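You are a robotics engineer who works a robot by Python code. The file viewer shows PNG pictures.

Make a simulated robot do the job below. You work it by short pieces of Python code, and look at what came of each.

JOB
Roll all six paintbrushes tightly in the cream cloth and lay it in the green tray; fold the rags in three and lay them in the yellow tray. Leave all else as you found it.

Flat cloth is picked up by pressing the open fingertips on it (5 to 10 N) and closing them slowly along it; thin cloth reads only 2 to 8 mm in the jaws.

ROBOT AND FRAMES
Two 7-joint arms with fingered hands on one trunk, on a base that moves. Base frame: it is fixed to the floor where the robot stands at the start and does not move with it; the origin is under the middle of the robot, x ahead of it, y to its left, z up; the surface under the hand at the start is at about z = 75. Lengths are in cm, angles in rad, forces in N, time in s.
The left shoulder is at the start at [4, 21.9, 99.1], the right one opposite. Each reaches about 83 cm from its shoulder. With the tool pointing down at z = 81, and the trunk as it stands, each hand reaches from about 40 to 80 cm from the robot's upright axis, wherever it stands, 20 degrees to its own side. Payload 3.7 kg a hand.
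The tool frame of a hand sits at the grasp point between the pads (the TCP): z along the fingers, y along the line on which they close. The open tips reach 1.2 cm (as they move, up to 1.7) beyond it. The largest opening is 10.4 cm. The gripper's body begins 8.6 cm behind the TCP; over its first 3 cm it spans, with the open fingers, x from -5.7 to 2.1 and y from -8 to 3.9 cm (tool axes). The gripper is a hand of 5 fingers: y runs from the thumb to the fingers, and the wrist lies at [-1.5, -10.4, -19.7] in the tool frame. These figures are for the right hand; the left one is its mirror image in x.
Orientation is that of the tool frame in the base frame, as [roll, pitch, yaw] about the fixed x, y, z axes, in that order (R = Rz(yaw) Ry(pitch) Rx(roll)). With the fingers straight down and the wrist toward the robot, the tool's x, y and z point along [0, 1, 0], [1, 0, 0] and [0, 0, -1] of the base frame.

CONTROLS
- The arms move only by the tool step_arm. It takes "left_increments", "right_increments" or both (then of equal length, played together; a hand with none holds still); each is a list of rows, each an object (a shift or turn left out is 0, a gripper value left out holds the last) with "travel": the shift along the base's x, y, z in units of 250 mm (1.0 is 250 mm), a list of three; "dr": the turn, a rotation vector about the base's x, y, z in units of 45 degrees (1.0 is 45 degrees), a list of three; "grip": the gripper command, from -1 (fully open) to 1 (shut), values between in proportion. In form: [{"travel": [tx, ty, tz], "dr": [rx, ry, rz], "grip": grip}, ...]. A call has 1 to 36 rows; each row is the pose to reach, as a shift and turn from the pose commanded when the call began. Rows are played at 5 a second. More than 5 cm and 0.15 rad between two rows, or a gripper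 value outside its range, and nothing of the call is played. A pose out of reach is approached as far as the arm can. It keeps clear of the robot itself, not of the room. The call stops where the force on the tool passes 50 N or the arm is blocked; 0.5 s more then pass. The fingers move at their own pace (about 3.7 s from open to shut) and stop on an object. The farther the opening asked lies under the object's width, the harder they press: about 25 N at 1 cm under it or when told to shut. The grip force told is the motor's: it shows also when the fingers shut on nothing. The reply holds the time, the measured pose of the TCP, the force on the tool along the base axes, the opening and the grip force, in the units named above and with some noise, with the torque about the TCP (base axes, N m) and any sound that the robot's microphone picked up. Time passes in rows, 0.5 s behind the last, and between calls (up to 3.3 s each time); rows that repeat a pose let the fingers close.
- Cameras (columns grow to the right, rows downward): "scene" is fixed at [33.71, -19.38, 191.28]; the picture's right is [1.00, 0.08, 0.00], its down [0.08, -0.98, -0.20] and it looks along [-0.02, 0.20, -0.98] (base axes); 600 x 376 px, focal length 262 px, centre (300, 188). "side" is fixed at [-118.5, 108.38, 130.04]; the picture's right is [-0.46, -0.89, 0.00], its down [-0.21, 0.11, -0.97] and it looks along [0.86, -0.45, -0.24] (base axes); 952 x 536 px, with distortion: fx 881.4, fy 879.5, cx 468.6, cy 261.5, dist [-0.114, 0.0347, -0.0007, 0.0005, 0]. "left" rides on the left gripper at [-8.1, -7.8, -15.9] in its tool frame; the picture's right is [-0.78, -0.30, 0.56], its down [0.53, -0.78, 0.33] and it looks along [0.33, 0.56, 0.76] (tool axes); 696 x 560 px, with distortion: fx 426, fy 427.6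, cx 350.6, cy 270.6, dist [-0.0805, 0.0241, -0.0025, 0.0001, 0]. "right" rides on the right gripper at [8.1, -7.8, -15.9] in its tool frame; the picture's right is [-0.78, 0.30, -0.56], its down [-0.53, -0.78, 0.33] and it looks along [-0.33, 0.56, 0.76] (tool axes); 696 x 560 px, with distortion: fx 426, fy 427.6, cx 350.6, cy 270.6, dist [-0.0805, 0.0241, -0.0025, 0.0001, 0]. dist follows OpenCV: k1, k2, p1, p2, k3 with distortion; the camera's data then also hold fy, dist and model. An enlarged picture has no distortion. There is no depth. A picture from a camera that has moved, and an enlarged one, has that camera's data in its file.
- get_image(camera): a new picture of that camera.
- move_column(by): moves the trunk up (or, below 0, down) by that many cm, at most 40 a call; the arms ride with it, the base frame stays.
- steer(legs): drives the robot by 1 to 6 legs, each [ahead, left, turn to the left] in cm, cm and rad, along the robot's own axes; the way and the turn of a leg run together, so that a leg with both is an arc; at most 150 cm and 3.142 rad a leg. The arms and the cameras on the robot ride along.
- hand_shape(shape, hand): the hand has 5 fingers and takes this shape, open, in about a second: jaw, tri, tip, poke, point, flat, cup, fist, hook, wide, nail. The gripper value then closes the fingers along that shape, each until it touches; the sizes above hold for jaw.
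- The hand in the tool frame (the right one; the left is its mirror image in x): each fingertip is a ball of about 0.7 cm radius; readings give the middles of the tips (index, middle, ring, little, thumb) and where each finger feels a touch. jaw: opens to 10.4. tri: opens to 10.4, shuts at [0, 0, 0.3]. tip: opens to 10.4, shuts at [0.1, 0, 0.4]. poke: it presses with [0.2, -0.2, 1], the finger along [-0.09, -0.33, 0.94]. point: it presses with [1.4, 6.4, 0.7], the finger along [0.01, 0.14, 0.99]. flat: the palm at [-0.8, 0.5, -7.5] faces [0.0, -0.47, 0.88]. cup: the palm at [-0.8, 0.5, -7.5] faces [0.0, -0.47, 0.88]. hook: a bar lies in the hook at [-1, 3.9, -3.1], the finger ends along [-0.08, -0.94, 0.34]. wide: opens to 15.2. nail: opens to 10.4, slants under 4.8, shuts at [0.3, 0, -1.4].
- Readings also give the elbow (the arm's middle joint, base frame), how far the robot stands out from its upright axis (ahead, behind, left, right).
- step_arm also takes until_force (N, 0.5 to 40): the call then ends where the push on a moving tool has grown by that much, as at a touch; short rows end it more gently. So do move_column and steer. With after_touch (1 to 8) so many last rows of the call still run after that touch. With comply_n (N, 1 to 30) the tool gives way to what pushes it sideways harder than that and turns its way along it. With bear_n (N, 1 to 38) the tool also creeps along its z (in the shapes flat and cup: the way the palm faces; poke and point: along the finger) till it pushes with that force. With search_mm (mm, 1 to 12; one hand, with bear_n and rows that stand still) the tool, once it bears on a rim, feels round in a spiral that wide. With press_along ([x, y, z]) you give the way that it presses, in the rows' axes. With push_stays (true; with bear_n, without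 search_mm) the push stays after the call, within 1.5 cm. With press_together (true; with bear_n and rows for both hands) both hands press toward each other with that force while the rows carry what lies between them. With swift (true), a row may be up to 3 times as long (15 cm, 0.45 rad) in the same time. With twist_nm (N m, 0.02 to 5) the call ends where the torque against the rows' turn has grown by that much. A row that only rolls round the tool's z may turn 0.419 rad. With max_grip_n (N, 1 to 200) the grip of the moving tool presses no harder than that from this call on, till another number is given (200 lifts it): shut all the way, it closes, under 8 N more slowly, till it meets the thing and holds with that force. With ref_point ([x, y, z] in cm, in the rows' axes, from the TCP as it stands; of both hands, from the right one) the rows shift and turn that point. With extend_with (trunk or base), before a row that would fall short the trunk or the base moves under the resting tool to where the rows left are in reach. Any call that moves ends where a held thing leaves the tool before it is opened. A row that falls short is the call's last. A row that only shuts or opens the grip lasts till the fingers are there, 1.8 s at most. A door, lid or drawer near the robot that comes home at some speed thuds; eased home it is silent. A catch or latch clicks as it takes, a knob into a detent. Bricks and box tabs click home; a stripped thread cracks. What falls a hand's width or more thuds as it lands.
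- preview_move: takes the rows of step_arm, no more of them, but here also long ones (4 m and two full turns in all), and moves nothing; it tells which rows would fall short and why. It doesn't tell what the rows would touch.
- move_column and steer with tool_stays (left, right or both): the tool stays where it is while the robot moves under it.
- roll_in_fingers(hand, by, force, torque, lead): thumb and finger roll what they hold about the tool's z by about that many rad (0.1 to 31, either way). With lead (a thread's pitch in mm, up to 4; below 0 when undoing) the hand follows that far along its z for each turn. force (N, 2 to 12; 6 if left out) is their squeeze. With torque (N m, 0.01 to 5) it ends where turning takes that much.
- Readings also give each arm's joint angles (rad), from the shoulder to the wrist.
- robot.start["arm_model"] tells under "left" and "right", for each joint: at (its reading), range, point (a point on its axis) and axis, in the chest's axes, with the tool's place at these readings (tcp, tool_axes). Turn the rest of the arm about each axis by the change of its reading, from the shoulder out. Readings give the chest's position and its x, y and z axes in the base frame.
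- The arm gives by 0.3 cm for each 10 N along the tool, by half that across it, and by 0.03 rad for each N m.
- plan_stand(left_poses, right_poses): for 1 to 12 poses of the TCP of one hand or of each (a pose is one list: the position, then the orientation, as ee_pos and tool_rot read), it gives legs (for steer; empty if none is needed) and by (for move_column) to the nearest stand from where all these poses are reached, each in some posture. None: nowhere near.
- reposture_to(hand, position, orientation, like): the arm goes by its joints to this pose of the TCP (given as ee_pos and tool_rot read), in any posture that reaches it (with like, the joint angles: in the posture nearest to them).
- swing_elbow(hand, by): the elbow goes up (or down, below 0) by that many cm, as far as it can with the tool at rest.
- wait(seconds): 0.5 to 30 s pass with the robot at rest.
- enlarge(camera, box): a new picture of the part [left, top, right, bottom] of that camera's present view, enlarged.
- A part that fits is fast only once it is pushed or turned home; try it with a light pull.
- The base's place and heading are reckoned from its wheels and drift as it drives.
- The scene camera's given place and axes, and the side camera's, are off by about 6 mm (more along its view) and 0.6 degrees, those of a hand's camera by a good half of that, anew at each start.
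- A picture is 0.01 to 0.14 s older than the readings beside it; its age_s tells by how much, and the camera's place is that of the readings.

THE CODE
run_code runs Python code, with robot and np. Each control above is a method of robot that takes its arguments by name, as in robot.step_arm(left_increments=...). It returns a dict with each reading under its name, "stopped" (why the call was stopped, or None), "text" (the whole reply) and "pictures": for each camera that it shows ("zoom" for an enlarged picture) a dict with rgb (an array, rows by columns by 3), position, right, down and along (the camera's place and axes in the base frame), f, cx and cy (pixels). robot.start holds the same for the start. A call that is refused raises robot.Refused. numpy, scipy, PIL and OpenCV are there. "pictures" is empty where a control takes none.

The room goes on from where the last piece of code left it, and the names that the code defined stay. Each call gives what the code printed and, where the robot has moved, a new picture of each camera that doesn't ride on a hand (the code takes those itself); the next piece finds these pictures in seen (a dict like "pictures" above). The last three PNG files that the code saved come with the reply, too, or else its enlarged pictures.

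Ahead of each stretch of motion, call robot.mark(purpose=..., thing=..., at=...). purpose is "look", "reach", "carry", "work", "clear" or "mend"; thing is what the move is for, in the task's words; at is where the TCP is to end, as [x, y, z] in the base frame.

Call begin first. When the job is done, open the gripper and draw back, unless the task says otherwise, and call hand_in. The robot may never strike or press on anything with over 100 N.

Request:
begin()

```text
The code runs in /workdir/runs/start0.
t: 0.0
left_ee_pos: [36.01, 47.63, 98.47]
left_tool_rot: [-3.134, 0.004, 1.566]
left_force: [0.0, 0.0, 0.0]
left_moment: [0.0, 0.0, 0.0]
left_grip_width: 10.37
left_grasp_force: 0.1
left_shape: jaw
left_fingertips: [[-0.61, 5.82, 0.31], [1.1, 5.89, 0.46], [2.79, 5.97, 0.0], [4.28, 5.67, -1.85], [0.0, -5.84, 0.2]]
left_joint angles: [0.787, 1.88, -0.328, 1.859, 1.827, -1.323, 0.18]
left_elbow: [-1.1, 52.31, 106.81]
right_ee_pos: [42.77, 0.5, 96.47]
right_tool_rot: [3.138, -0.005, 1.569]
right_force: [0.0, 0.0, 0.0]
right_moment: [0.0, 0.0, 0.0]
right_grip_width: 10.37
right_grasp_force: 0.0
right_shape: jaw
right_fingertips: [[0.58, 5.83, 0.26], [-1.05, 5.89, 0.35], [-2.73, 5.92, -0.07], [-4.35, 5.72, -1.89], [0.02, -5.85, 0.19]]
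right_joint angles: [1.991, 0.332, -1.436, 1.897, -1.758, 1.689, -1.597]
right_elbow: [31.9, -30.41, 111.88]
trunk travel left (down, up): [-22.8, 24.4]
robot x, y, heading: [-0.04, 0.41, -0.002]
stands out: [50.0, 43.0, 59.0, 36.0]
chest position: [0.04, 0.19, 99.03]
chest axes: [[1.0, 0.0, -0.0003], [0.0, 1.0, -0.002], [0.0003, 0.002, 1.0]]
at 0 s; pictures: scene, side
```

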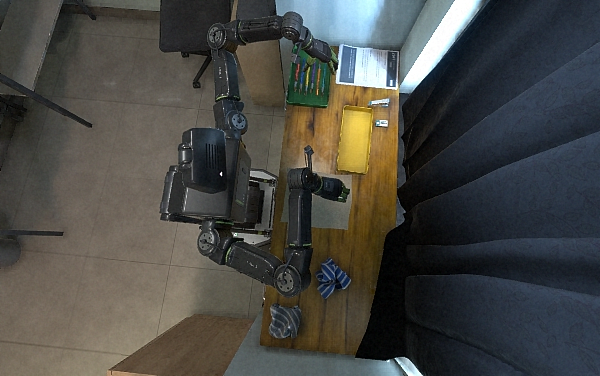

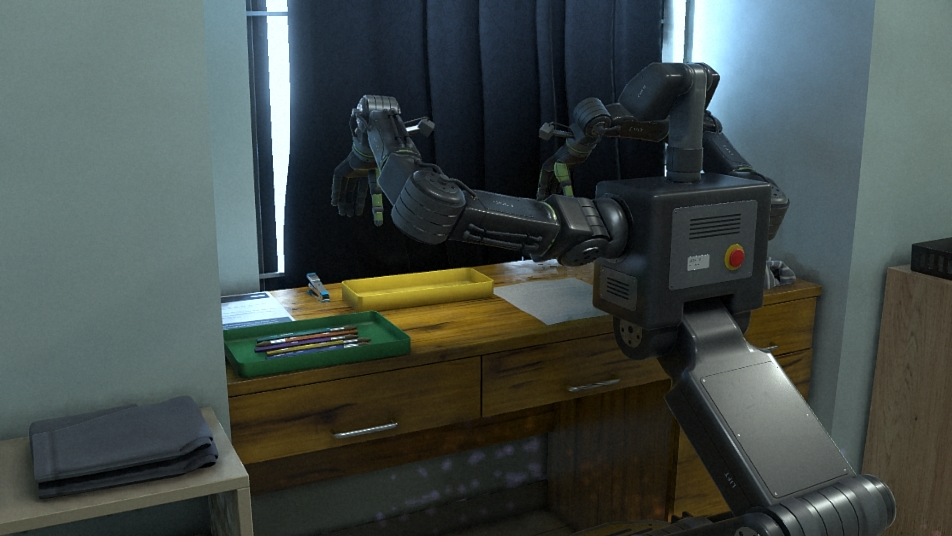

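```python
import numpy as np, cv2
from PIL import Image
print(robot.start.keys())
print(robot.start['arm_model'])
def save(p,name):
    Image.fromarray(np.asarray(p['rgb']).astype(np.uint8)).save(name)
def info(p): return {k:(v if k!='rgb' else v.shape) for k,v in p.items()}
r=robot.enlarge(camera='scene',box=[250,30,420,200]); print(r.keys()); z1=r['pictures']['zoom']; print(info(z1)); save(z1,'a.png')
r=robot.enlarge(camera='scene',box=[240,190,410,360]); z2=r['pictures']['zoom']; save(z2,'b.png')
r=robot.enlarge(camera='side',box=[210,250,450,400]); z3=r['pictures']['zoom']; save(z3,'c.png')
```

```text
dict_keys(['stopped', 'text', 't', 'left_ee_pos', 'left_tool_rot', 'left_force', 'left_moment', 'left_grip_width', 'left_grasp_force', 'left_shape', 'left_fingertips', 'left_joint angles', 'left_elbow', 'right_ee_pos', 'right_tool_rot', 'right_force', 'right_moment', 'right_grip_width', 'right_grasp_force', 'right_shape', 'right_fingertips', 'right_joint angles', 'right_elbow', 'trunk travel left (down, up)', 'robot x, y, heading', 'stands out', 'chest position', 'chest axes', 'pictures', 'arm_model'])
{'left': {'at': [0.78679, 1.88042, -0.32899, 1.85947, 1.82684, -1.32313, 0.17959], 'range': [[-1.15192, 2.96706], [-0.40143, 2.56563], [-2.56563, 2.56563], [0.03491, 2.51327], [-2.86234, 2.86234], [-2.00713, 2.00713], [-3.00197, 3.00197]], 'point': [[3.97, 14.87, 0.09], [3.97, 21.72, 0.1], [1.92, 30.78, 2.17], [-1.1, 52.11, 7.89], [7.52, 52.33, 12.06], [25.65, 48.79, 19.48], [28.94, 48.78, 15.07]], 'axis': [[0.0, -1.0, -0.002], [0.7059, -0.0014, 0.7083], [0.2159, -0.952, -0.217], [0.4104, 0.2901, -0.8645], [-0.9108, 0.1776, -0.3727], [-0.1478, -0.9832, -0.1071], [-0.5971, 0.0024, 0.8022]], 'slides': [False, False, False, False, False, False, False], 'tcp': [35.97, 47.25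, -0.31], 'tool_axes': [[0.0047, 1.0, 0.0005], [1.0, -0.0047, -0.0059], [-0.0059, 0.0005, -1.0]]}, 'right': {'at': [1.9916, 0.33179, -1.43606, 1.89665, -1.7579, 1.6893, -1.59645], 'range': [[-1.15192, 2.96706], [-0.40143, 2.56563], [-2.56563, 2.56563], [0.03491, 2.51327], [-2.86234, 2.86234], [-2.00713, 2.00713], [-3.00197, 3.00197]], 'point': [[3.97, -15.26, 0.03], [3.97, -22.11, 0.02], [12.18, -25.22, 3.69], [31.82, -30.59, 12.77], [33.15, -21.32, 14.78], [32.17, -1.58, 17.16], [35.5, -1.54, 12.78]], 'axis': [[0.0, -1.0, -0.002], [0.4087, 0.0018, -0.9127], [0.8629, -0.3264, 0.3858], [-0.4449, -0.1287, 0.8863], [-0.0491, 0.9916, 0.1193], [-0.7959, 0.0333, -0.6045], [0.605, 0.0065, -0.7962]], 'slides': [False, False, False, False, False, False, False], 'tcp': [42.7, 0.1, -2.51], 'tool_axes': [[0.0022, 0.9999, 0.0099], [1.0, -0.0022, 0.004], [0.004, 0.0099, -0.9999]]}}
dict_keys(['stopped', 'text', '2.21 times; it has an f, cx and cy of its own', 'pictures'])
{'position': array([ 33.71, -19.38, 191.28]), 'right': array([0.9968, 0.0801, 0.    ]), 'down': array([ 0.0785, -0.9766, -0.2   ]), 'along': array([-0.016 ,  0.1994, -0.9798]), 'f': 578.5, 'cx': 222.6, 'cy': 349.5, 'age_s': 0.106, 'rgb': (376, 600, 3)}
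at 0 s; pictures: a.png, b.png, c.png
```

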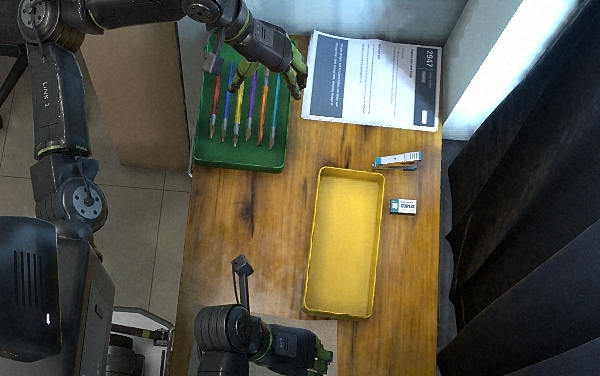

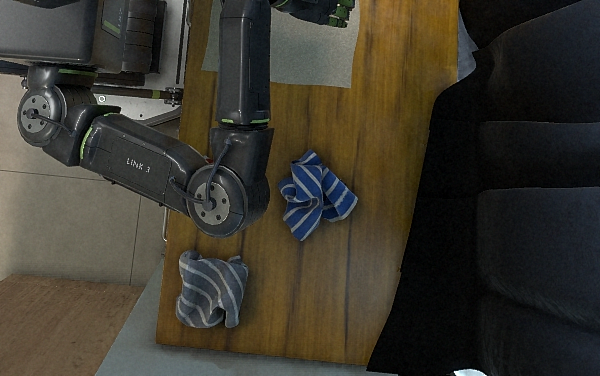

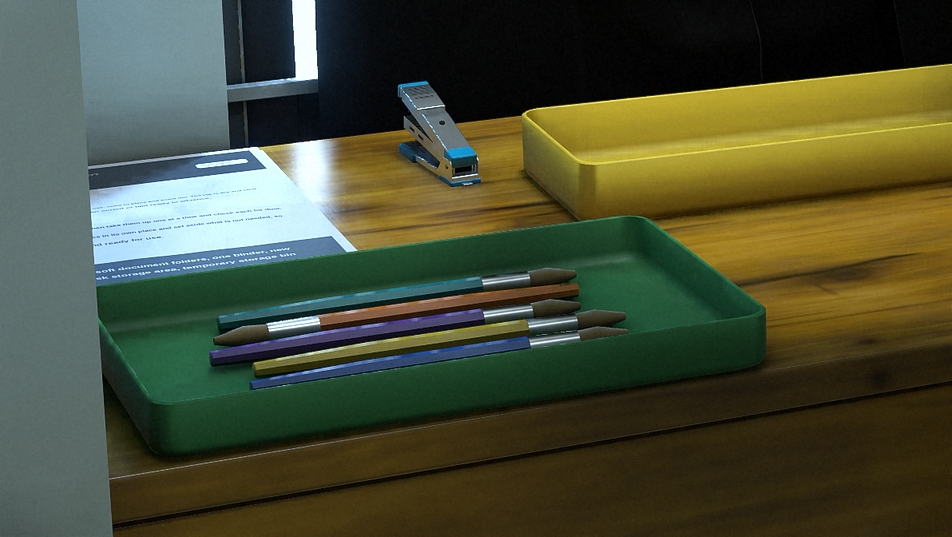

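```python
L0=robot.get_image(camera='left')['pictures']['left']; save(L0,'l.png'); print(info(L0))
R0=robot.get_image(camera='right')['pictures']['right']; save(R0,'r.png'); print(info(R0))
```

```text
{'position': array([ 28.23,  39.56, 114.4 ]), 'right': array([-0.302 , -0.776 , -0.5537]), 'down': array([-0.7763,  0.5373, -0.3298]), 'along': array([ 0.5535,  0.3302, -0.7647]), 'f': 426.0, 'cx': 350.6, 'cy': 270.6, 'fy': 427.6, 'dist': array([-0.0805,  0.0241, -0.0025,  0.0001,  0.    ]), 'model': 'radial', 'age_s': 0.083, 'rgb': (560, 696, 3)}
{'position': array([ 34.9 ,   8.52, 112.36]), 'right': array([ 0.2919, -0.7806,  0.5528]), 'down': array([-0.7761, -0.5311, -0.3401]), 'along': array([ 0.559 , -0.3297, -0.7608]), 'f': 426.0, 'cx': 350.6, 'cy': 270.6, 'fy': 427.6, 'dist': array([-0.0805,  0.0241, -0.0025,  0.0001,  0.    ]), 'model': 'radial', 'age_s': 0.093, 'rgb': (560, 696, 3)}
at 0 s; pictures: l.png, r.png
```

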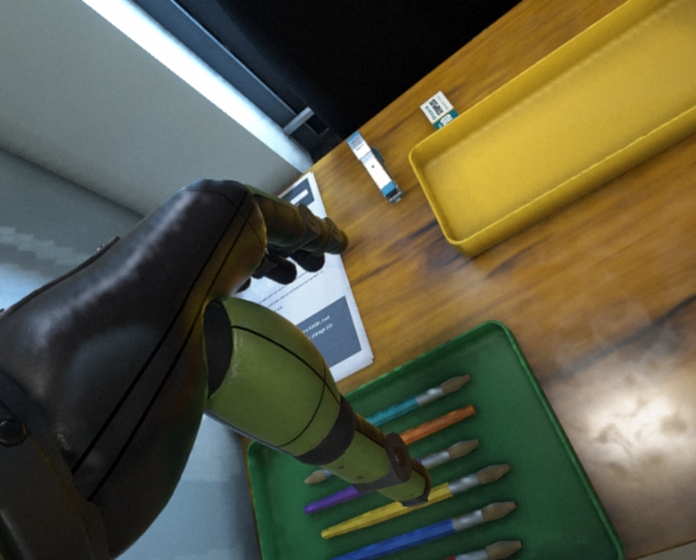

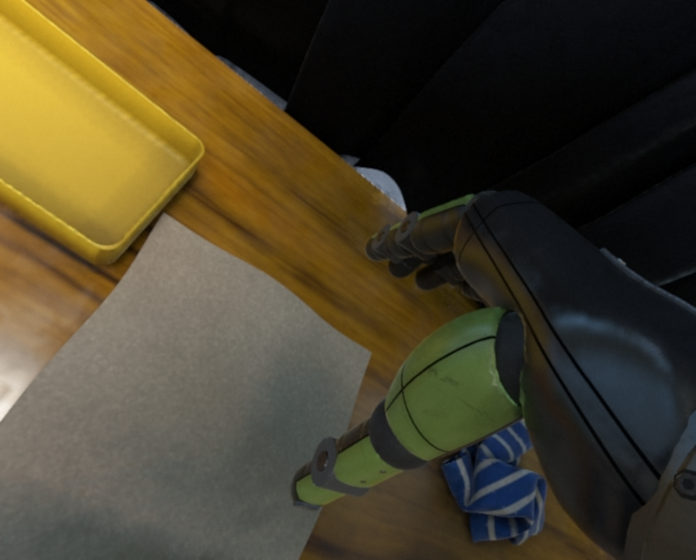

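```python
def ray(p,u,v):
    f=p['f']; fy=p.get('fy',f)
    if 'dist' in p and p['dist'] is not None:
        K=np.array([[f,0,p['cx']],[0,fy,p['cy']],[0,0,1.]])
        x,y=cv2.undistortPoints(np.array([[[u,v]]],float),K,np.array(p['dist'],float)).ravel()
    else: x,y=(u-p['cx'])/f,(v-p['cy'])/fy
    d=np.array(p['along'])+x*np.array(p['right'])+y*np.array(p['down'])
    return np.array(p['position'],float),d/np.linalg.norm(d)
def onz(p,u,v,z=75):
    o,d=ray(p,u,v); return o+d*(z-o[2])/d[2]
def proj(p,P):
    P=np.asarray(P,float); q=P-np.array(p['position'])
    Z=q@np.array(p['along']); x=q@np.array(p['right'])/Z; y=q@np.array(p['down'])/Z
    if 'dist' in p and p['dist'] is not None:
        k1,k2,p1,p2,k3=p['dist']; r2=x*x+y*y; g=1+k1*r2+k2*r2*r2+k3*r2**3
        x,y=x*g+2*p1*x*y+p2*(r2+2*x*x), y*g+p1*(r2+2*y*y)+2*p2*x*y
    u=p['f']*x+p['cx']; v=p.get('fy',p['f'])*y+p['cy']
    u=np.where(Z>0,u,-1e4)
    return np.stack([u,v],-1)
def tri(*obs):
    A=np.zeros((3,3)); b=np.zeros(3); rs=[]
    for p,u,v in obs:
        o,d=ray(p,u,v); M=np.eye(3)-np.outer(d,d); A+=M; b+=M@o; rs.append((o,M))
    X=np.linalg.solve(A,b); return X,[round(float(np.linalg.norm(M@(X-o))),2) for o,M in rs]
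def ortho(p,x0,x1,y0,y1,z=75,s=12,grid=5,name=None,gain=1.0):
    # picture: up=+x, left=+y
    xs=np.arange(x1,x0,-1/s); ys=np.arange(y1,y0,-1/s)
    X,Y=np.meshgrid(xs,ys,indexing='ij')
    uv=proj(p,np.stack([X,Y,np.full_like(X,z)],-1)).astype(np.float32)
    im=cv2.remap(np.asarray(p['rgb']).astype(np.uint8),uv[...,0],uv[...,1],cv2.INTER_CUBIC)
    im=np.clip(im.astype(float)*gain,0,255).astype(np.uint8)
    if grid:
        ov=im.copy()
        for x in np.arange(np.ceil(x0/grid)*grid,x1,grid):
            r=int(round((x1-x)*s)); cv2.line(ov,(0,r),(im.shape[1],r),(255,255,255),1)
        for y in np.arange(np.ceil(y0/grid)*grid,y1,grid):
            c=int(round((y1-y)*s)); cv2.line(ov,(c,0),(c,im.shape[0]),(255,255,255),1)
        im=cv2.addWeighted(im,0.75,ov,0.25,0)
        for x in np.arange(np.ceil(x0/grid)*grid,x1,grid):
            r=int(round((x1-x)*s)); cv2.putText(im,'%g'%x,(2,r-2),0,0.4,(255,80,80),1)
        for y in np.arange(np.ceil(y0/grid)*grid,y1,grid):
            c=int(round((y1-y)*s)); cv2.putText(im,'%g'%y,(c+2,12),0,0.4,(80,255,255),1)
    if name: Image.fromarray(im).save(name)
    return im
def zoom(cam,box):
    return robot.enlarge(camera=cam,box=[int(b) for b in box])['pictures']['zoom']
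S0=robot.start['pictures']['scene']; D0=robot.start['pictures']['side']
za=zoom('scene',[255,255,355,345]); save(za,'a.png')
zb=zoom('scene',[270,45,370,115]); save(zb,'b.png')
zs=zoom('scene',[250,30,420,370])
ortho(zs,15,80,-80,70,s=7,grid=10,name='c.png',gain=1.3)
```

```text
at 0 s; pictures: a.png, b.png, c.png
```

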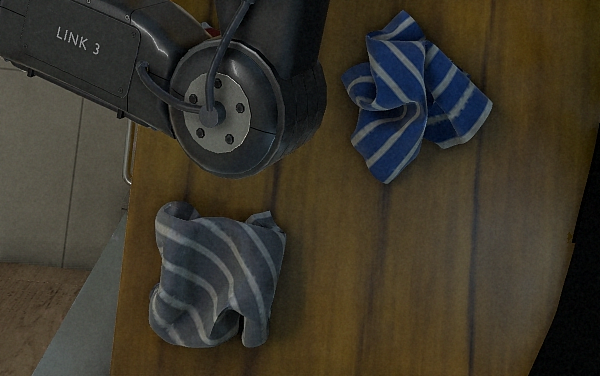

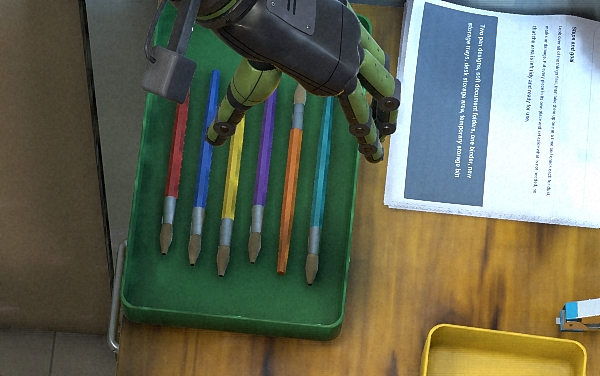

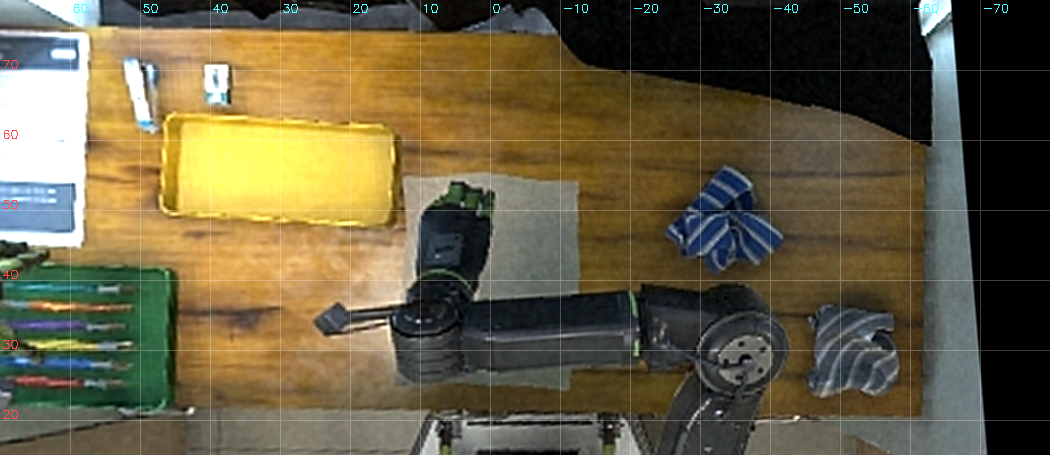

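```python
save(zoom('side',[470,240,640,340]),'a.png')
save(zoom('side',[720,230,860,320]),'b.png')
save(zoom('scene',[255,220,318,290]),'c.png')
```

```text
at 0 s; pictures: a.png, b.png, c.png
```

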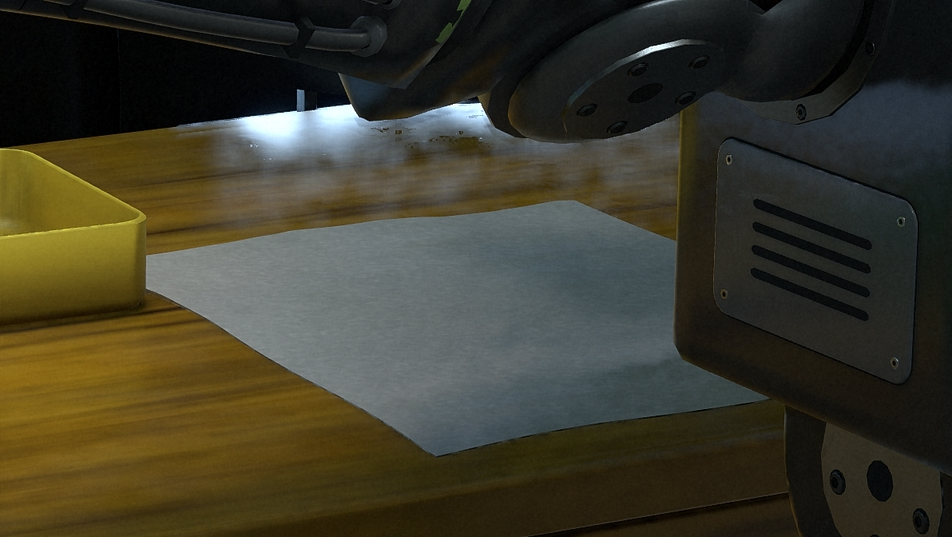

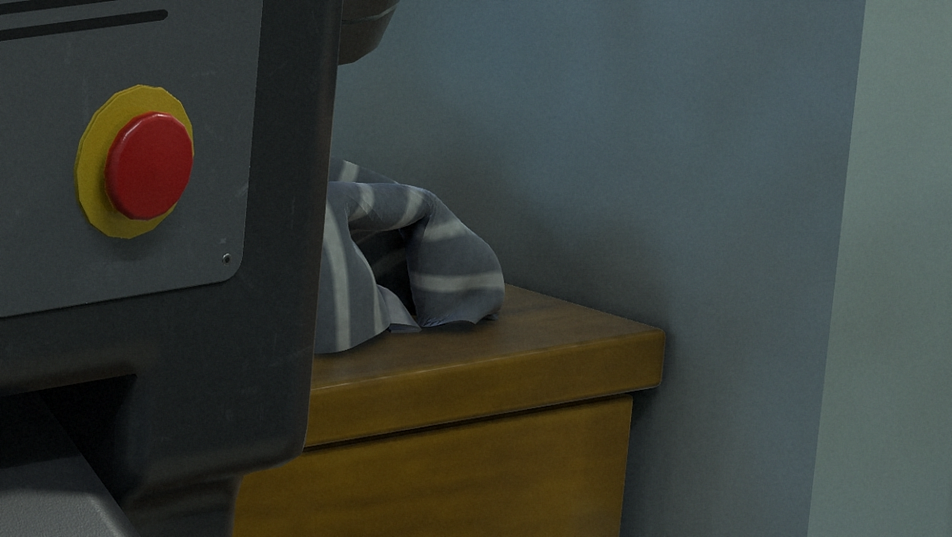

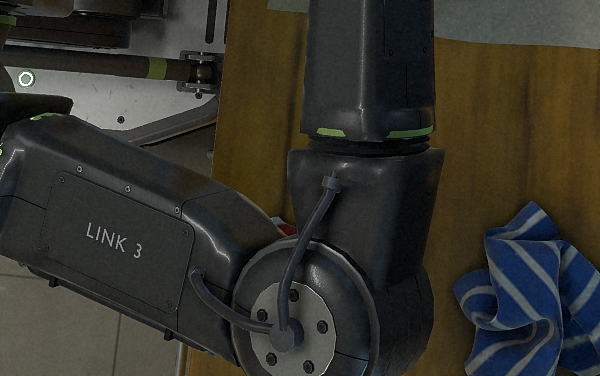

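```python
import time
zl=zoom('left',[230,310,640,560]); save(zl,'a.png'); print(info(zl))
a=ortho(L0,18,48,42,80,z=75.9,s=18,grid=5)
b=ortho(zb,18,48,42,80,z=75.9,s=18,grid=5)
Image.fromarray(np.hstack([a,b])).save('b.png')
ortho(R0,20,68,-45,30,z=75.1,s=12,grid=5,name='c.png',gain=1.3)
```

```text
{'position': array([ 28.23,  39.56, 114.4 ]), 'right': array([-0.302 , -0.776 , -0.5537]), 'down': array([-0.7763,  0.5373, -0.3298]), 'along': array([ 0.5535,  0.3302, -0.7647]), 'f': 682.7, 'cx': 201.8, 'cy': 58.7, 'age_s': 0.083, 'rgb': (562, 696, 3)}
at 0 s; pictures: a.png, b.png, c.png
```

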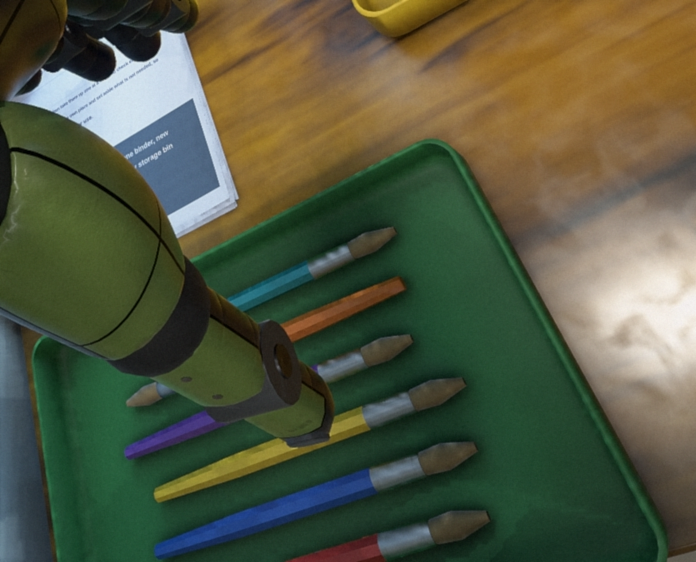

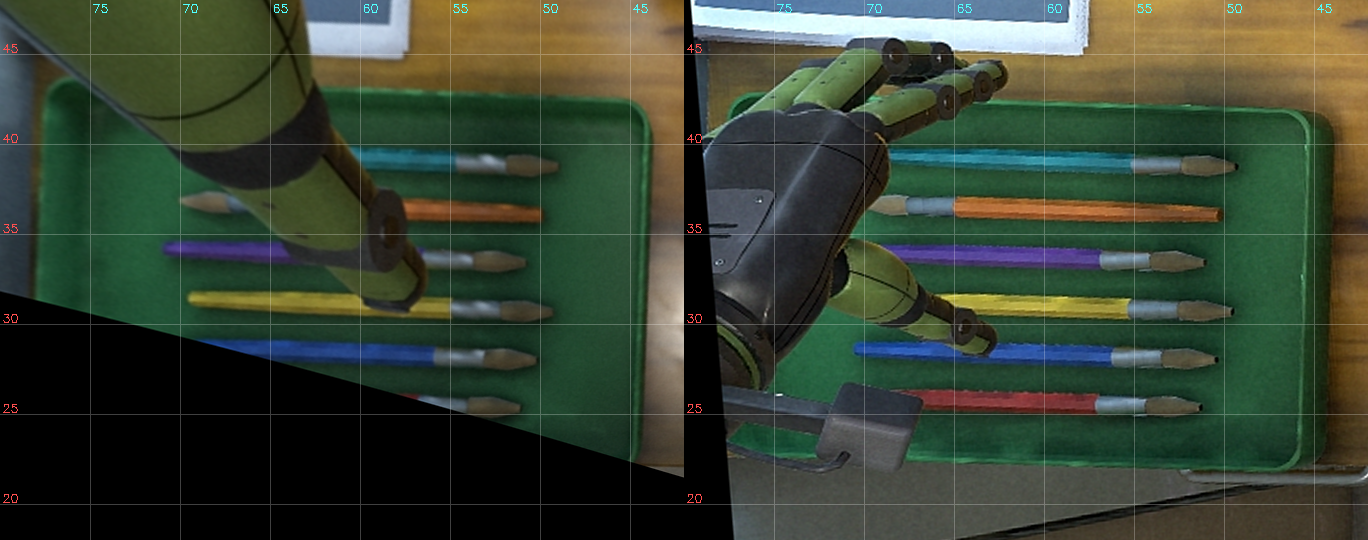

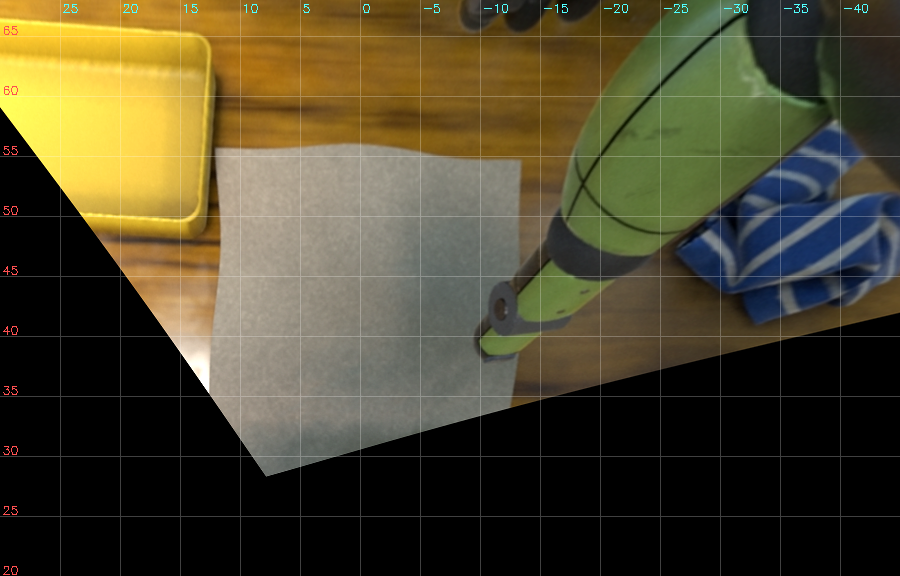

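```python
from scipy.spatial.transform import Rotation as Rot, Slerp
R0m=np.array([[0,1,0],[1,0,0],[0,0,-1.]])
def TR(yaw=0,pitch=0,roll=0):
    # degrees. yaw about z; pitch about the hand's lateral axis (+: top leans forward, fingers point back); roll about its forward axis
    return Rot.from_euler('z',yaw,degrees=True).as_matrix()@Rot.from_euler('y',pitch,degrees=True).as_matrix()@Rot.from_euler('x',roll,degrees=True).as_matrix()@R0m
def eul(M): return Rot.from_matrix(M).as_euler('xyz').tolist()
def P6(p,M): return [float(a) for a in p]+eul(M)
ST=dict(robot.start)
def upd(r):
    for k,v in r.items():
        if k not in('pictures',): ST[k]=v
    return r
def cur(h): return np.array(ST[h+'_ee_pos'],float),Rot.from_euler('xyz',ST[h+'_tool_rot']).as_matrix()
def G(w,full=10.4): return float(np.clip(1-2*w/full,-1,1))
lp=[P6([25.8,60,76],TR()),P6([39,60,76],TR()),P6([36,0,76],TR()),P6([26,7,75.5],TR(-25)),P6([42,7,76],TR(-25)),P6([33,61,80],TR())]
rp=[P6([26,-7,75.5],TR(25)),P6([42,-7,76],TR(25)),P6([55,0,80],TR())]
print(robot.plan_stand(left_poses=lp,right_poses=rp)['text'])
print(robot.plan_stand(left_poses=lp[:3])['text'])
AM=robot.start['arm_model']
def fk(h,q):
    m=AM[h]; T=np.eye(4); pts=[]
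    for i in range(7):
        a=np.array(m['axis'][i]); a=a/np.linalg.norm(a); p=np.array(m['point'][i])
        pts.append((T@np.r_[p,1])[:3])
        Ri=Rot.from_rotvec(a*(q[i]-m['at'][i])).as_matrix(); Ti=np.eye(4); Ti[:3,:3]=Ri; Ti[:3,3]=p-Ri@p
        T=T@Ti
    return (T@np.r_[m['tcp'],1])[:3], T[:3,:3]@np.array(m['tool_axes']).T, np.array(pts)
p,M,pts=fk('left',AM['left']['at']); print(p,M.round(2),np.linalg.norm(np.diff(pts,axis=0),axis=1))
```

```text
legs: [[0.0, 7.5, 0.0]]
by: 20.0
legs: []
by: 0.0
[35.97 47.25 -0.31] [[ 0.    1.   -0.01]
 [ 1.   -0.    0.  ]
 [ 0.   -0.01 -1.  ]] [ 6.8500073   9.51687974 22.28918348  9.57818876 19.90690584  5.5020269 ]
at 0 s; pictures: scene, side
```

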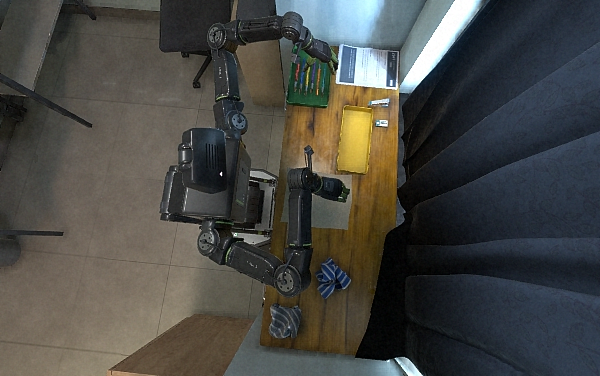

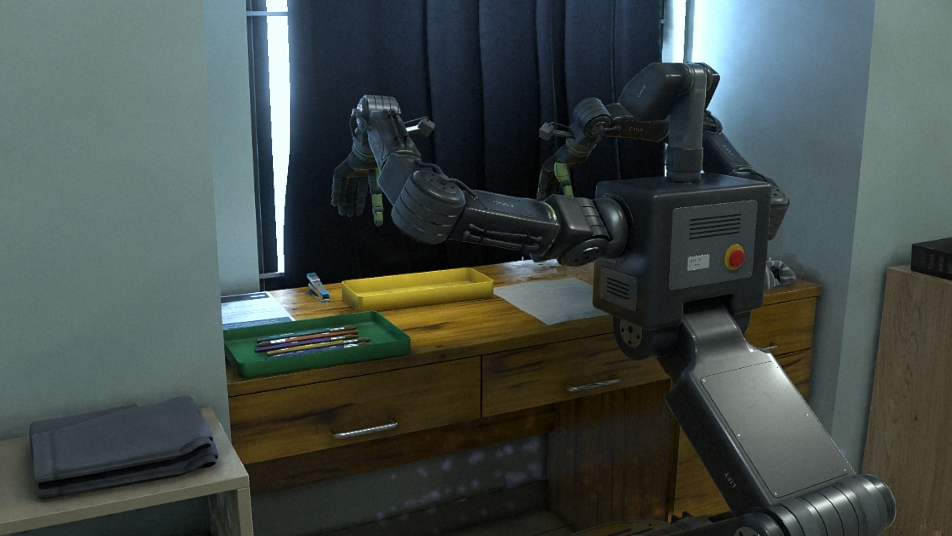

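```python
from scipy.optimize import least_squares
def rodr(a,t):
    K=np.array([[0,-a[2],a[1]],[a[2],0,-a[0]],[-a[1],a[0],0]]); return np.eye(3)+np.sin(t)*K+(1-np.cos(t))*K@K
_A={h:[(np.array(a)/np.linalg.norm(a),np.array(p)) for a,p in zip(AM[h]['axis'],AM[h]['point'])] for h in AM}
def fkj(h,q):
    m=AM[h]; R=np.eye(3); t=np.zeros(3); pts=[]; ax=[]
    for i,(a,p) in enumerate(_A[h]):
        pts.append(R@p+t); ax.append(R@a)
        Ri=rodr(a,q[i]-m['at'][i]); t=R@(p-Ri@p)+t; R=R@Ri
    tcp=R@np.array(m['tcp'])+t; M=R@np.array(m['tool_axes']).T
    pts=np.array(pts); ax=np.array(ax)
    J=np.vstack([np.cross(ax,tcp-pts).T,ax.T*20])
    return tcp,M,pts,J
def ik(h,p,M,q0,chest,it=60,kn=0.1):
    rg=np.array(AM[h]['range']); q=np.array(q0,float); pt=np.array(p)-chest; mid=rg.mean(1); hw=(rg[:,1]-rg[:,0])/2
    for k in range(it):
        t,Mm,pts,J=fkj(h,q); e=np.r_[pt-t,Rot.from_matrix(M@Mm.T).as_rotvec()*20]
        Jp=J.T@np.linalg.inv(J@J.T+1.0*np.eye(6)); dq=Jp@e
        if k<it-10: dq+=(np.eye(7)-np.linalg.pinv(J)@J)@(-kn*((q-mid)/hw)**3*3)
        n=np.abs(dq).max(); q=np.clip(q+dq*min(1,0.25/max(n,1e-9)),rg[:,0],rg[:,1])
    t,Mm,pts,J=fkj(h,q); e=np.r_[pt-t,Rot.from_matrix(M@Mm.T).as_rotvec()*20]
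    return q,np.linalg.norm(e),np.minimum(q-rg[:,0],rg[:,1]-q).min(),pts+chest
for back,left,up in [(0,0,0),(0,0,15),(10,0,10),(15,0,5),(15,0,12),(20,0,0),(20,0,8),(20,5,15)]:
    ch=np.array([-back,left+0.2,99+up]); out=[]
    for h,ps in (('left',lp),('right',rp)):
        q=ST[h+'_joint angles']
        for p in ps:
            q2,e,mg,pts=ik(h,p[:3],Rot.from_euler('xyz',p[3:]).as_matrix(),q,ch); out.append('%.1f/%.2f'%(e,mg))
    print(back,left,up,out)
ch=np.array([-15,.2,107.])
for h,ps in (('left',lp),('right',rp)):
    for p in ps:
        q2,e,mg,pts=ik(h,p[:3],Rot.from_euler('xyz',p[3:]).as_matrix(),ST[h+'_joint angles'],ch); print(h,p[:3],q2.round(2),pts[3].round(0))
```

```text
0 0 0 ['0.0/0.43', '0.0/0.81', '14.3/0.00', '9.1/0.00', '0.0/0.29', '0.0/0.64', '10.0/0.00', '0.0/0.29', '0.0/0.67']
0 0 15 ['0.0/0.34', '0.0/0.71', '0.0/0.30', '0.0/0.07', '0.0/0.49', '0.0/0.67', '6.4/0.00', '0.0/0.18', '0.0/0.52']
10 0 10 ['0.0/0.75', '0.0/1.06', '0.0/0.37', '0.0/0.21', '0.0/0.77', '0.0/0.97', '0.0/0.16', '0.0/0.53', '0.0/0.49']
15 0 5 ['0.0/0.90', '0.0/0.87', '19.2/0.00', '0.0/0.30', '0.0/0.84', '0.0/0.98', '0.0/0.30', '0.0/0.70', '0.0/0.34']
15 0 12 ['0.0/0.86', '0.0/0.73', '0.0/0.52', '0.0/0.40', '0.0/0.85', '0.0/1.08', '0.0/0.22', '0.0/0.64', '0.0/0.27']
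20 0 0 ['0.0/1.07', '0.0/0.53', '18.7/0.00', '0.0/0.44', '12.9/0.00', '0.0/0.78', '0.0/0.44', '0.0/0.46', '2.8/0.00']
20 0 8 ['0.0/1.18', '0.0/0.33', '23.8/0.00', '0.0/0.52', '0.0/0.77', '0.0/0.88', '0.0/0.43', '0.0/0.52', '3.4/0.00']
20 5 15 ['0.0/1.17', '0.0/0.58', '0.0/0.44', '0.0/0.70', '0.0/0.60', '0.0/1.04', '0.0/0.29', '0.0/0.43', '3.4/0.03']
left [25.8, 60.0, 76.0] [ 0.58  1.63 -1.03  1.42  1.97 -0.52 -0.42] [-10.  54. 108.]
left [39.0, 60.0, 76.0] [ 0.75  1.01 -0.4   0.86  1.27 -1.03 -0.48] [ 2. 48. 96.]
left [36.0, 0.0, 76.0] [ 1.05  0.29 -1.3   1.69  0.47 -1.53  1.27] [16. 29. 92.]
left [26.0, 7.0, 75.5] [ 0.84  0.68 -1.2   2.18  0.54 -1.36  0.9 ] [ 9. 40. 90.]
left [42.0, 7.0, 76.0] [ 1.02  0.48 -1.13  1.54  0.77 -1.14  0.54] [14. 35. 93.]
left [33.0, 61.0, 80.0] [ 0.5   1.29 -0.39  1.16  1.51 -0.97 -0.36] [ -5.  52. 100.]
right [26.0, -7.0, 75.5] [ 1.28  0.73 -1.69  2.18 -2.54  1.16 -1.93] [ 13. -41. 100.]
right [42.0, -7.0, 76.0] [ 1.48  0.52 -1.8   1.54 -2.15  0.8  -2.28] [ 17. -36. 104.]
right [55.0, 0.0, 80.0] [ 1.5  -0.08 -1.78  0.57 -1.92  0.92 -2.3 ] [ 20. -17. 104.]
at 0 s; pictures: none, as the robot has not moved
```

```python
GR={'left':-1.0,'right':-1.0}
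def dense(h,wps,blend=4.0,start=None):
    # wps: (pos, M or None, grip or None); corners are rounded
    p0,M0=start if start is not None else cur(h)
    P=[p0]; Ms=[M0]; Gs=[GR[h]]
    for w in wps:
        w=list(w)+[None]*(3-len(w))
        P.append(P[-1] if w[0] is None else np.array(w[0],float)); Ms.append(Ms[-1] if w[1] is None else w[1]); Gs.append(Gs[-1] if w[2] is None else w[2])
    P=np.array(P); n=len(P)-1; N=60
    u=np.linspace(0,n,n*N+1); i=np.minimum(u.astype(int),n-1); f=(u-i)[:,None]
    X=P[i]*(1-f)+P[i+1]*f
    L=np.linalg.norm(np.diff(P,axis=0),axis=1)
    for k in range(1,n):
        if L[k-1]<1e-3 or L[k]<1e-3 or blend<=0: continue
        a=min(0.5,blend/L[k-1]); b=min(0.5,blend/L[k])
        A=P[k]+(P[k-1]-P[k])*a; B=P[k]+(P[k+1]-P[k])*b
        m=(u>=k-a)&(u<=k+b); t=np.where(u[m]<k,0.5*(u[m]-(k-a))/a,0.5+0.5*(u[m]-k)/b)[:,None]
        X[m]=(1-t)**2*A+2*t*(1-t)*P[k]+t*t*B
    RR=Slerp(np.arange(n+1),Rot.from_matrix(np.array(Ms)))(u)
    return u,X,RR,np.interp(u,np.arange(n+1),Gs),p0,M0
def cost(d,v,w,gv):
    u,X,RR,g,_,_=d
    return np.maximum.reduce([np.linalg.norm(np.diff(X,axis=0),axis=1)/v,(RR[1:]*RR[:-1].inv()).magnitude()/w,np.abs(np.diff(g))/gv,np.full(len(u)-1,1e-6)])
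def prof(T,ramp):
    n=max(1,int(np.ceil(T+ramp-1e-6))); vv=np.minimum(1,np.minimum(np.arange(n)+1,n-np.arange(n))/(ramp+1.0))
    while vv.sum()<T-1e-6:
        n+=1; vv=np.minimum(1,np.minimum(np.arange(n)+1,n-np.arange(n))/(ramp+1.0))
    return np.cumsum(vv)/vv.sum()
def mkrows(d,c,s):
    u,X,RR,g,p0,M0=d; C=np.r_[0,np.cumsum(c)]; uu=np.interp(s*C[-1],C,u)
    Xs=np.stack([np.interp(uu,u,X[:,k]) for k in range(3)],1); Rs=Slerp(u,RR)(np.clip(uu,u[0],u[-1])); gs=np.interp(uu,u,g)
    return [{'travel':((x-p0)/25).tolist(),'dr':((Rs[k]*Rot.from_matrix(M0).inv()).as_rotvec()/(np.pi/4)).tolist(),'grip':float(np.clip(gs[k],-1,1))} for k,x in enumerate(Xs)]
def plan(left=None,right=None,v=4.2,w=0.13,gv=0.25,blend=4.0,ramp=2,hold=0,sync=False):
    ds={h:dense(h,x,blend) for h,x in (('left',left),('right',right)) if x}
    cs={h:cost(d,v,w,gv) for h,d in ds.items()}
    if sync:
        c=np.maximum(cs['left'],cs['right']); cs={'left':c,'right':c}
    s=prof(max(c.sum() for c in cs.values()),ramp)
    out={h+'_increments':mkrows(ds[h],cs[h],s) for h in ds}
    for k in out: out[k]+= [dict(out[k][-1])]*hold
    return out
def rep(r=None,hands=('left','right')):
    if r is not None and r.get('stopped'): print('STOPPED:',r['stopped'])
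    if r is not None:
        for ln in r['text'].split('\n'):
            if not any(ln.startswith(k) for k in('t:','left_','right_','trunk','robot x','stands','chest')) and ln.strip(): print('  |',ln[:300])
    for h in hands:
        p,M=cur(h); e=Rot.from_matrix(M@R0m.T).as_euler('ZYX',degrees=True)
        print(h,'t',ST['t'],'p',p.round(2),'ypr',e.round(1),'F',ST[h+'_force'],'w',ST[h+'_grip_width'],'gf',ST[h+'_grasp_force'],'q',np.round(ST[h+'_joint angles'],2),'el',np.round(ST[h+'_elbow']))
def play(rows,quiet=False,**kw):
    n=len(next(iter(rows.values()))); hs=[k.split('_')[0] for k in rows]; r=None
    k0=0
    while k0<n:
        k1=n if n-k0<=36 else k0+min(36,(n-k0+1)//2 if n-k0<=72 else 36)
        part={}
        for k,rs in rows.items():
            if k0==0: part[k]=rs[:k1]
            else:
                b=rs[k0-1]; Rb=Rot.from_rotvec(np.array(b['dr'])*np.pi/4)
                part[k]=[{'travel':(np.array(x['travel'])-b['travel']).tolist(),'dr':((Rot.from_rotvec(np.array(x['dr'])*np.pi/4)*Rb.inv()).as_rotvec()/(np.pi/4)).tolist(),'grip':x['grip']} for x in rs[k0:k1]]
        r=upd(robot.step_arm(**part,**kw))
        for k in part: GR[k.split('_')[0]]=part[k][-1]['grip']
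        if r.get('stopped'): break
        k0=k1
    if not quiet: rep(r,hs)
    return r
def go(left=None,right=None,v=4.2,w=0.13,gv=0.25,blend=4.0,ramp=2,hold=0,sync=False,quiet=False,**kw):
    return play(plan(left,right,v,w,gv,blend,ramp,hold,sync),quiet=quiet,**kw)
def pv(left=None,right=None,**kw):
    rows=plan(left,right,**kw); n=len(next(iter(rows.values())))
    if n>36:
        idx=np.linspace(0,n-1,36).round().astype(int); rows={k:[x[i] for i in idx] for k,x in rows.items()}
    print(n,'rows:',robot.preview_move(**rows)['text'])
def pic(cam): return robot.get_image(camera=cam)['pictures'][cam]
def tips(h):
    p,M=cur(h); return p+np.array(ST[h+'_fingertips'])@M.T
robot.mark(purpose='reach',thing='paintbrushes',at=[23,47.6,110.5])
r=upd(robot.steer(legs=[[-13,0,0]])); rep(r)
r=upd(robot.move_column(by=12)); rep(r); print(r['text'])
```

```text
left t 1.8 p [22.77 47.54 98.48] ypr [-0.3  0.3 -0.2] F [-0.1, 0.1, 0.5] w 10.37 gf 0.0 q [ 0.79  1.88 -0.33  1.86  1.83 -1.32  0.18] el [-14.  52. 107.]
right t 1.8 p [29.44  0.37 96.52] ypr [-0.2 -0.2  0.3] F [0.0, -0.1, 0.1] w 10.37 gf 0.0 q [ 1.99  0.33 -1.44  1.9  -1.76  1.69 -1.6 ] el [ 19. -30. 112.]
left t 3.8 p [ 22.9   47.56 110.31] ypr [-0.3  0.4 -0.2] F [-0.3, 0.1, 0.2] w 10.37 gf 0.1 q [ 0.79  1.88 -0.34  1.86  1.83 -1.32  0.18] el [-14.  52. 119.]
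right t 3.8 p [ 29.61   0.41 108.35] ypr [-0.2 -0.1  0.3] F [0.2, 0.1, -0.1] w 10.37 gf 0.0 q [ 1.99  0.33 -1.44  1.9  -1.76  1.69 -1.6 ] el [ 19. -30. 124.]
t: 3.8
left_ee_pos: [22.9, 47.56, 110.31]
left_tool_rot: [-3.135, 0.004, 1.566]
left_force: [-0.3, 0.1, 0.2]
left_moment: [0.0, -0.03, -0.02]
left_grip_width: 10.37
left_grasp_force: 0.1
left_shape: jaw
left_fingertips: [[-0.61, 5.82, 0.31], [1.1, 5.89, 0.46], [2.79, 5.97, 0.0], [4.28, 5.67, -1.85], [0.0, -5.84, 0.2]]
left_joint angles: [0.794, 1.88, -0.339, 1.862, 1.826, -1.321, 0.18]
left_elbow: [-14.31, 52.29, 118.8]
right_ee_pos: [29.61, 0.41, 108.35]
right_tool_rot: [3.14, -0.005, 1.567]
right_force: [0.2, 0.1, -0.1]
right_moment: [-0.01, 0.0, -0.01]
right_grip_width: 10.37
right_grasp_force: 0.0
right_shape: jaw
right_fingertips: [[0.58, 5.83, 0.26], [-1.05, 5.89, 0.35], [-2.73, 5.92, -0.07], [-4.35, 5.72, -1.89], [0.02, -5.85, 0.19]]
right_joint angles: [1.99, 0.332, -1.436, 1.897, -1.759, 1.689, -1.597]
right_elbow: [18.6, -30.42, 123.8]
trunk travel left (down, up): [-34.8, 12.4]
robot x, y, heading: [-13.31, 0.2, -0.004]
stands out: [50.0, 38.0, 59.0, 36.0]
chest position: [-13.13, 0.16, 111.03]
chest axes: [[1.0, -0.0012, -0.0009], [0.0012, 1.0, -0.002], [0.0009, 0.002, 1.0]]
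at 4 s; pictures: scene, side
```

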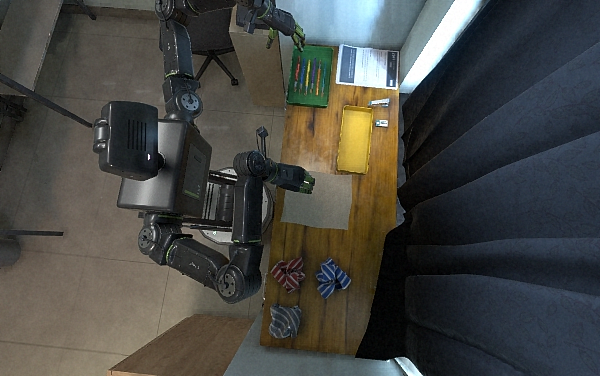

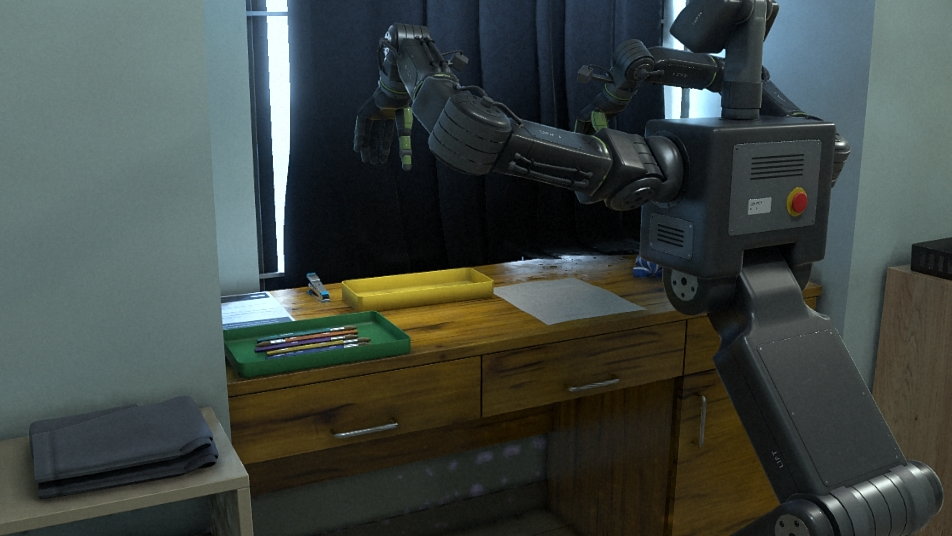

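```python
L1=pic('left'); R1=pic('right'); zb1=zoom('scene',[270,42,370,112]); zc1=zoom('scene',[260,165,370,235])
robot.mark(purpose='reach',thing='paintbrushes',at=[33.8,60,86])
r=upd(robot.hand_shape(shape='tri',hand='left')); print(ST['left_fingertips'])
rows=plan(left=[([33.8,60,86],TR(-1.5),G(2.0))],right=[([28,-27,95],TR(20),None)],gv=0.13)
print(robot.preview_move(**rows)['text'])
play(rows); print(ST['left_fingertips'])
L2=pic('left'); save(L2,'l.png')
save(zoom('side',[220,200,420,390]),'a.png')
a=ortho(L2,18,48,42,80,z=75.9,s=18,grid=5); b=ortho(zb1,18,48,42,80,z=75.9,s=18,grid=5)
Image.fromarray(np.hstack([a,b])).save('b.png')
```

```text
[[-0.8, 5.72, 0.28], [0.91, 5.9, 0.43], [2.48, -0.77, -5.01], [3.64, -0.92, -5.65], [0.0, -5.84, 0.2]]
every row is in reach
left fingertips at the last pose, as now bent (base frame): [[39.6, 59.0, 85.9], [39.7, 60.7, 85.8], [33.0, 62.4, 91.2], [33.0, 63.6, 91.8], [27.9, 60.1, 86.0]]
right fingertips at the last pose, as now bent (base frame): [[33.2, -24.5, 94.8], [33.8, -26.1, 94.7], [34.4, -27.7, 95.1], [34.8, -29.2, 97.0], [22.4, -29.1, 94.9]]
  | left joints allow a turn about the tool's z of: [0.873, -2.618]
  | right joints allow a turn about the tool's z of: [5.76, -0.175]
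left t 8.9 p [33.81 59.93 86.22] ypr [-1.4  0.2  0.2] F [0.0, -0.2, 0.3] w 2.45 gf 6.1 q [ 0.7   1.45 -0.74  1.26  1.68 -0.89 -0.32] el [ -5.  53. 108.]
right t 8.9 p [ 27.9  -27.06  95.07] ypr [19.8 -0.   0.1] F [0.1, -0.1, 0.1] w 10.37 gf 0.1 q [ 1.62  1.4  -1.48  2.26 -1.81  1.12 -2.56] el [ -2. -53. 112.]
[[-0.74, 1.44, 0.23], [0.87, 1.53, 0.31], [2.47, -0.71, -5.44], [3.6, -0.81, -6.18], [-0.06, -1.96, 0.19]]
at 9 s; pictures: scene, side, l.png, a.png, b.png
```

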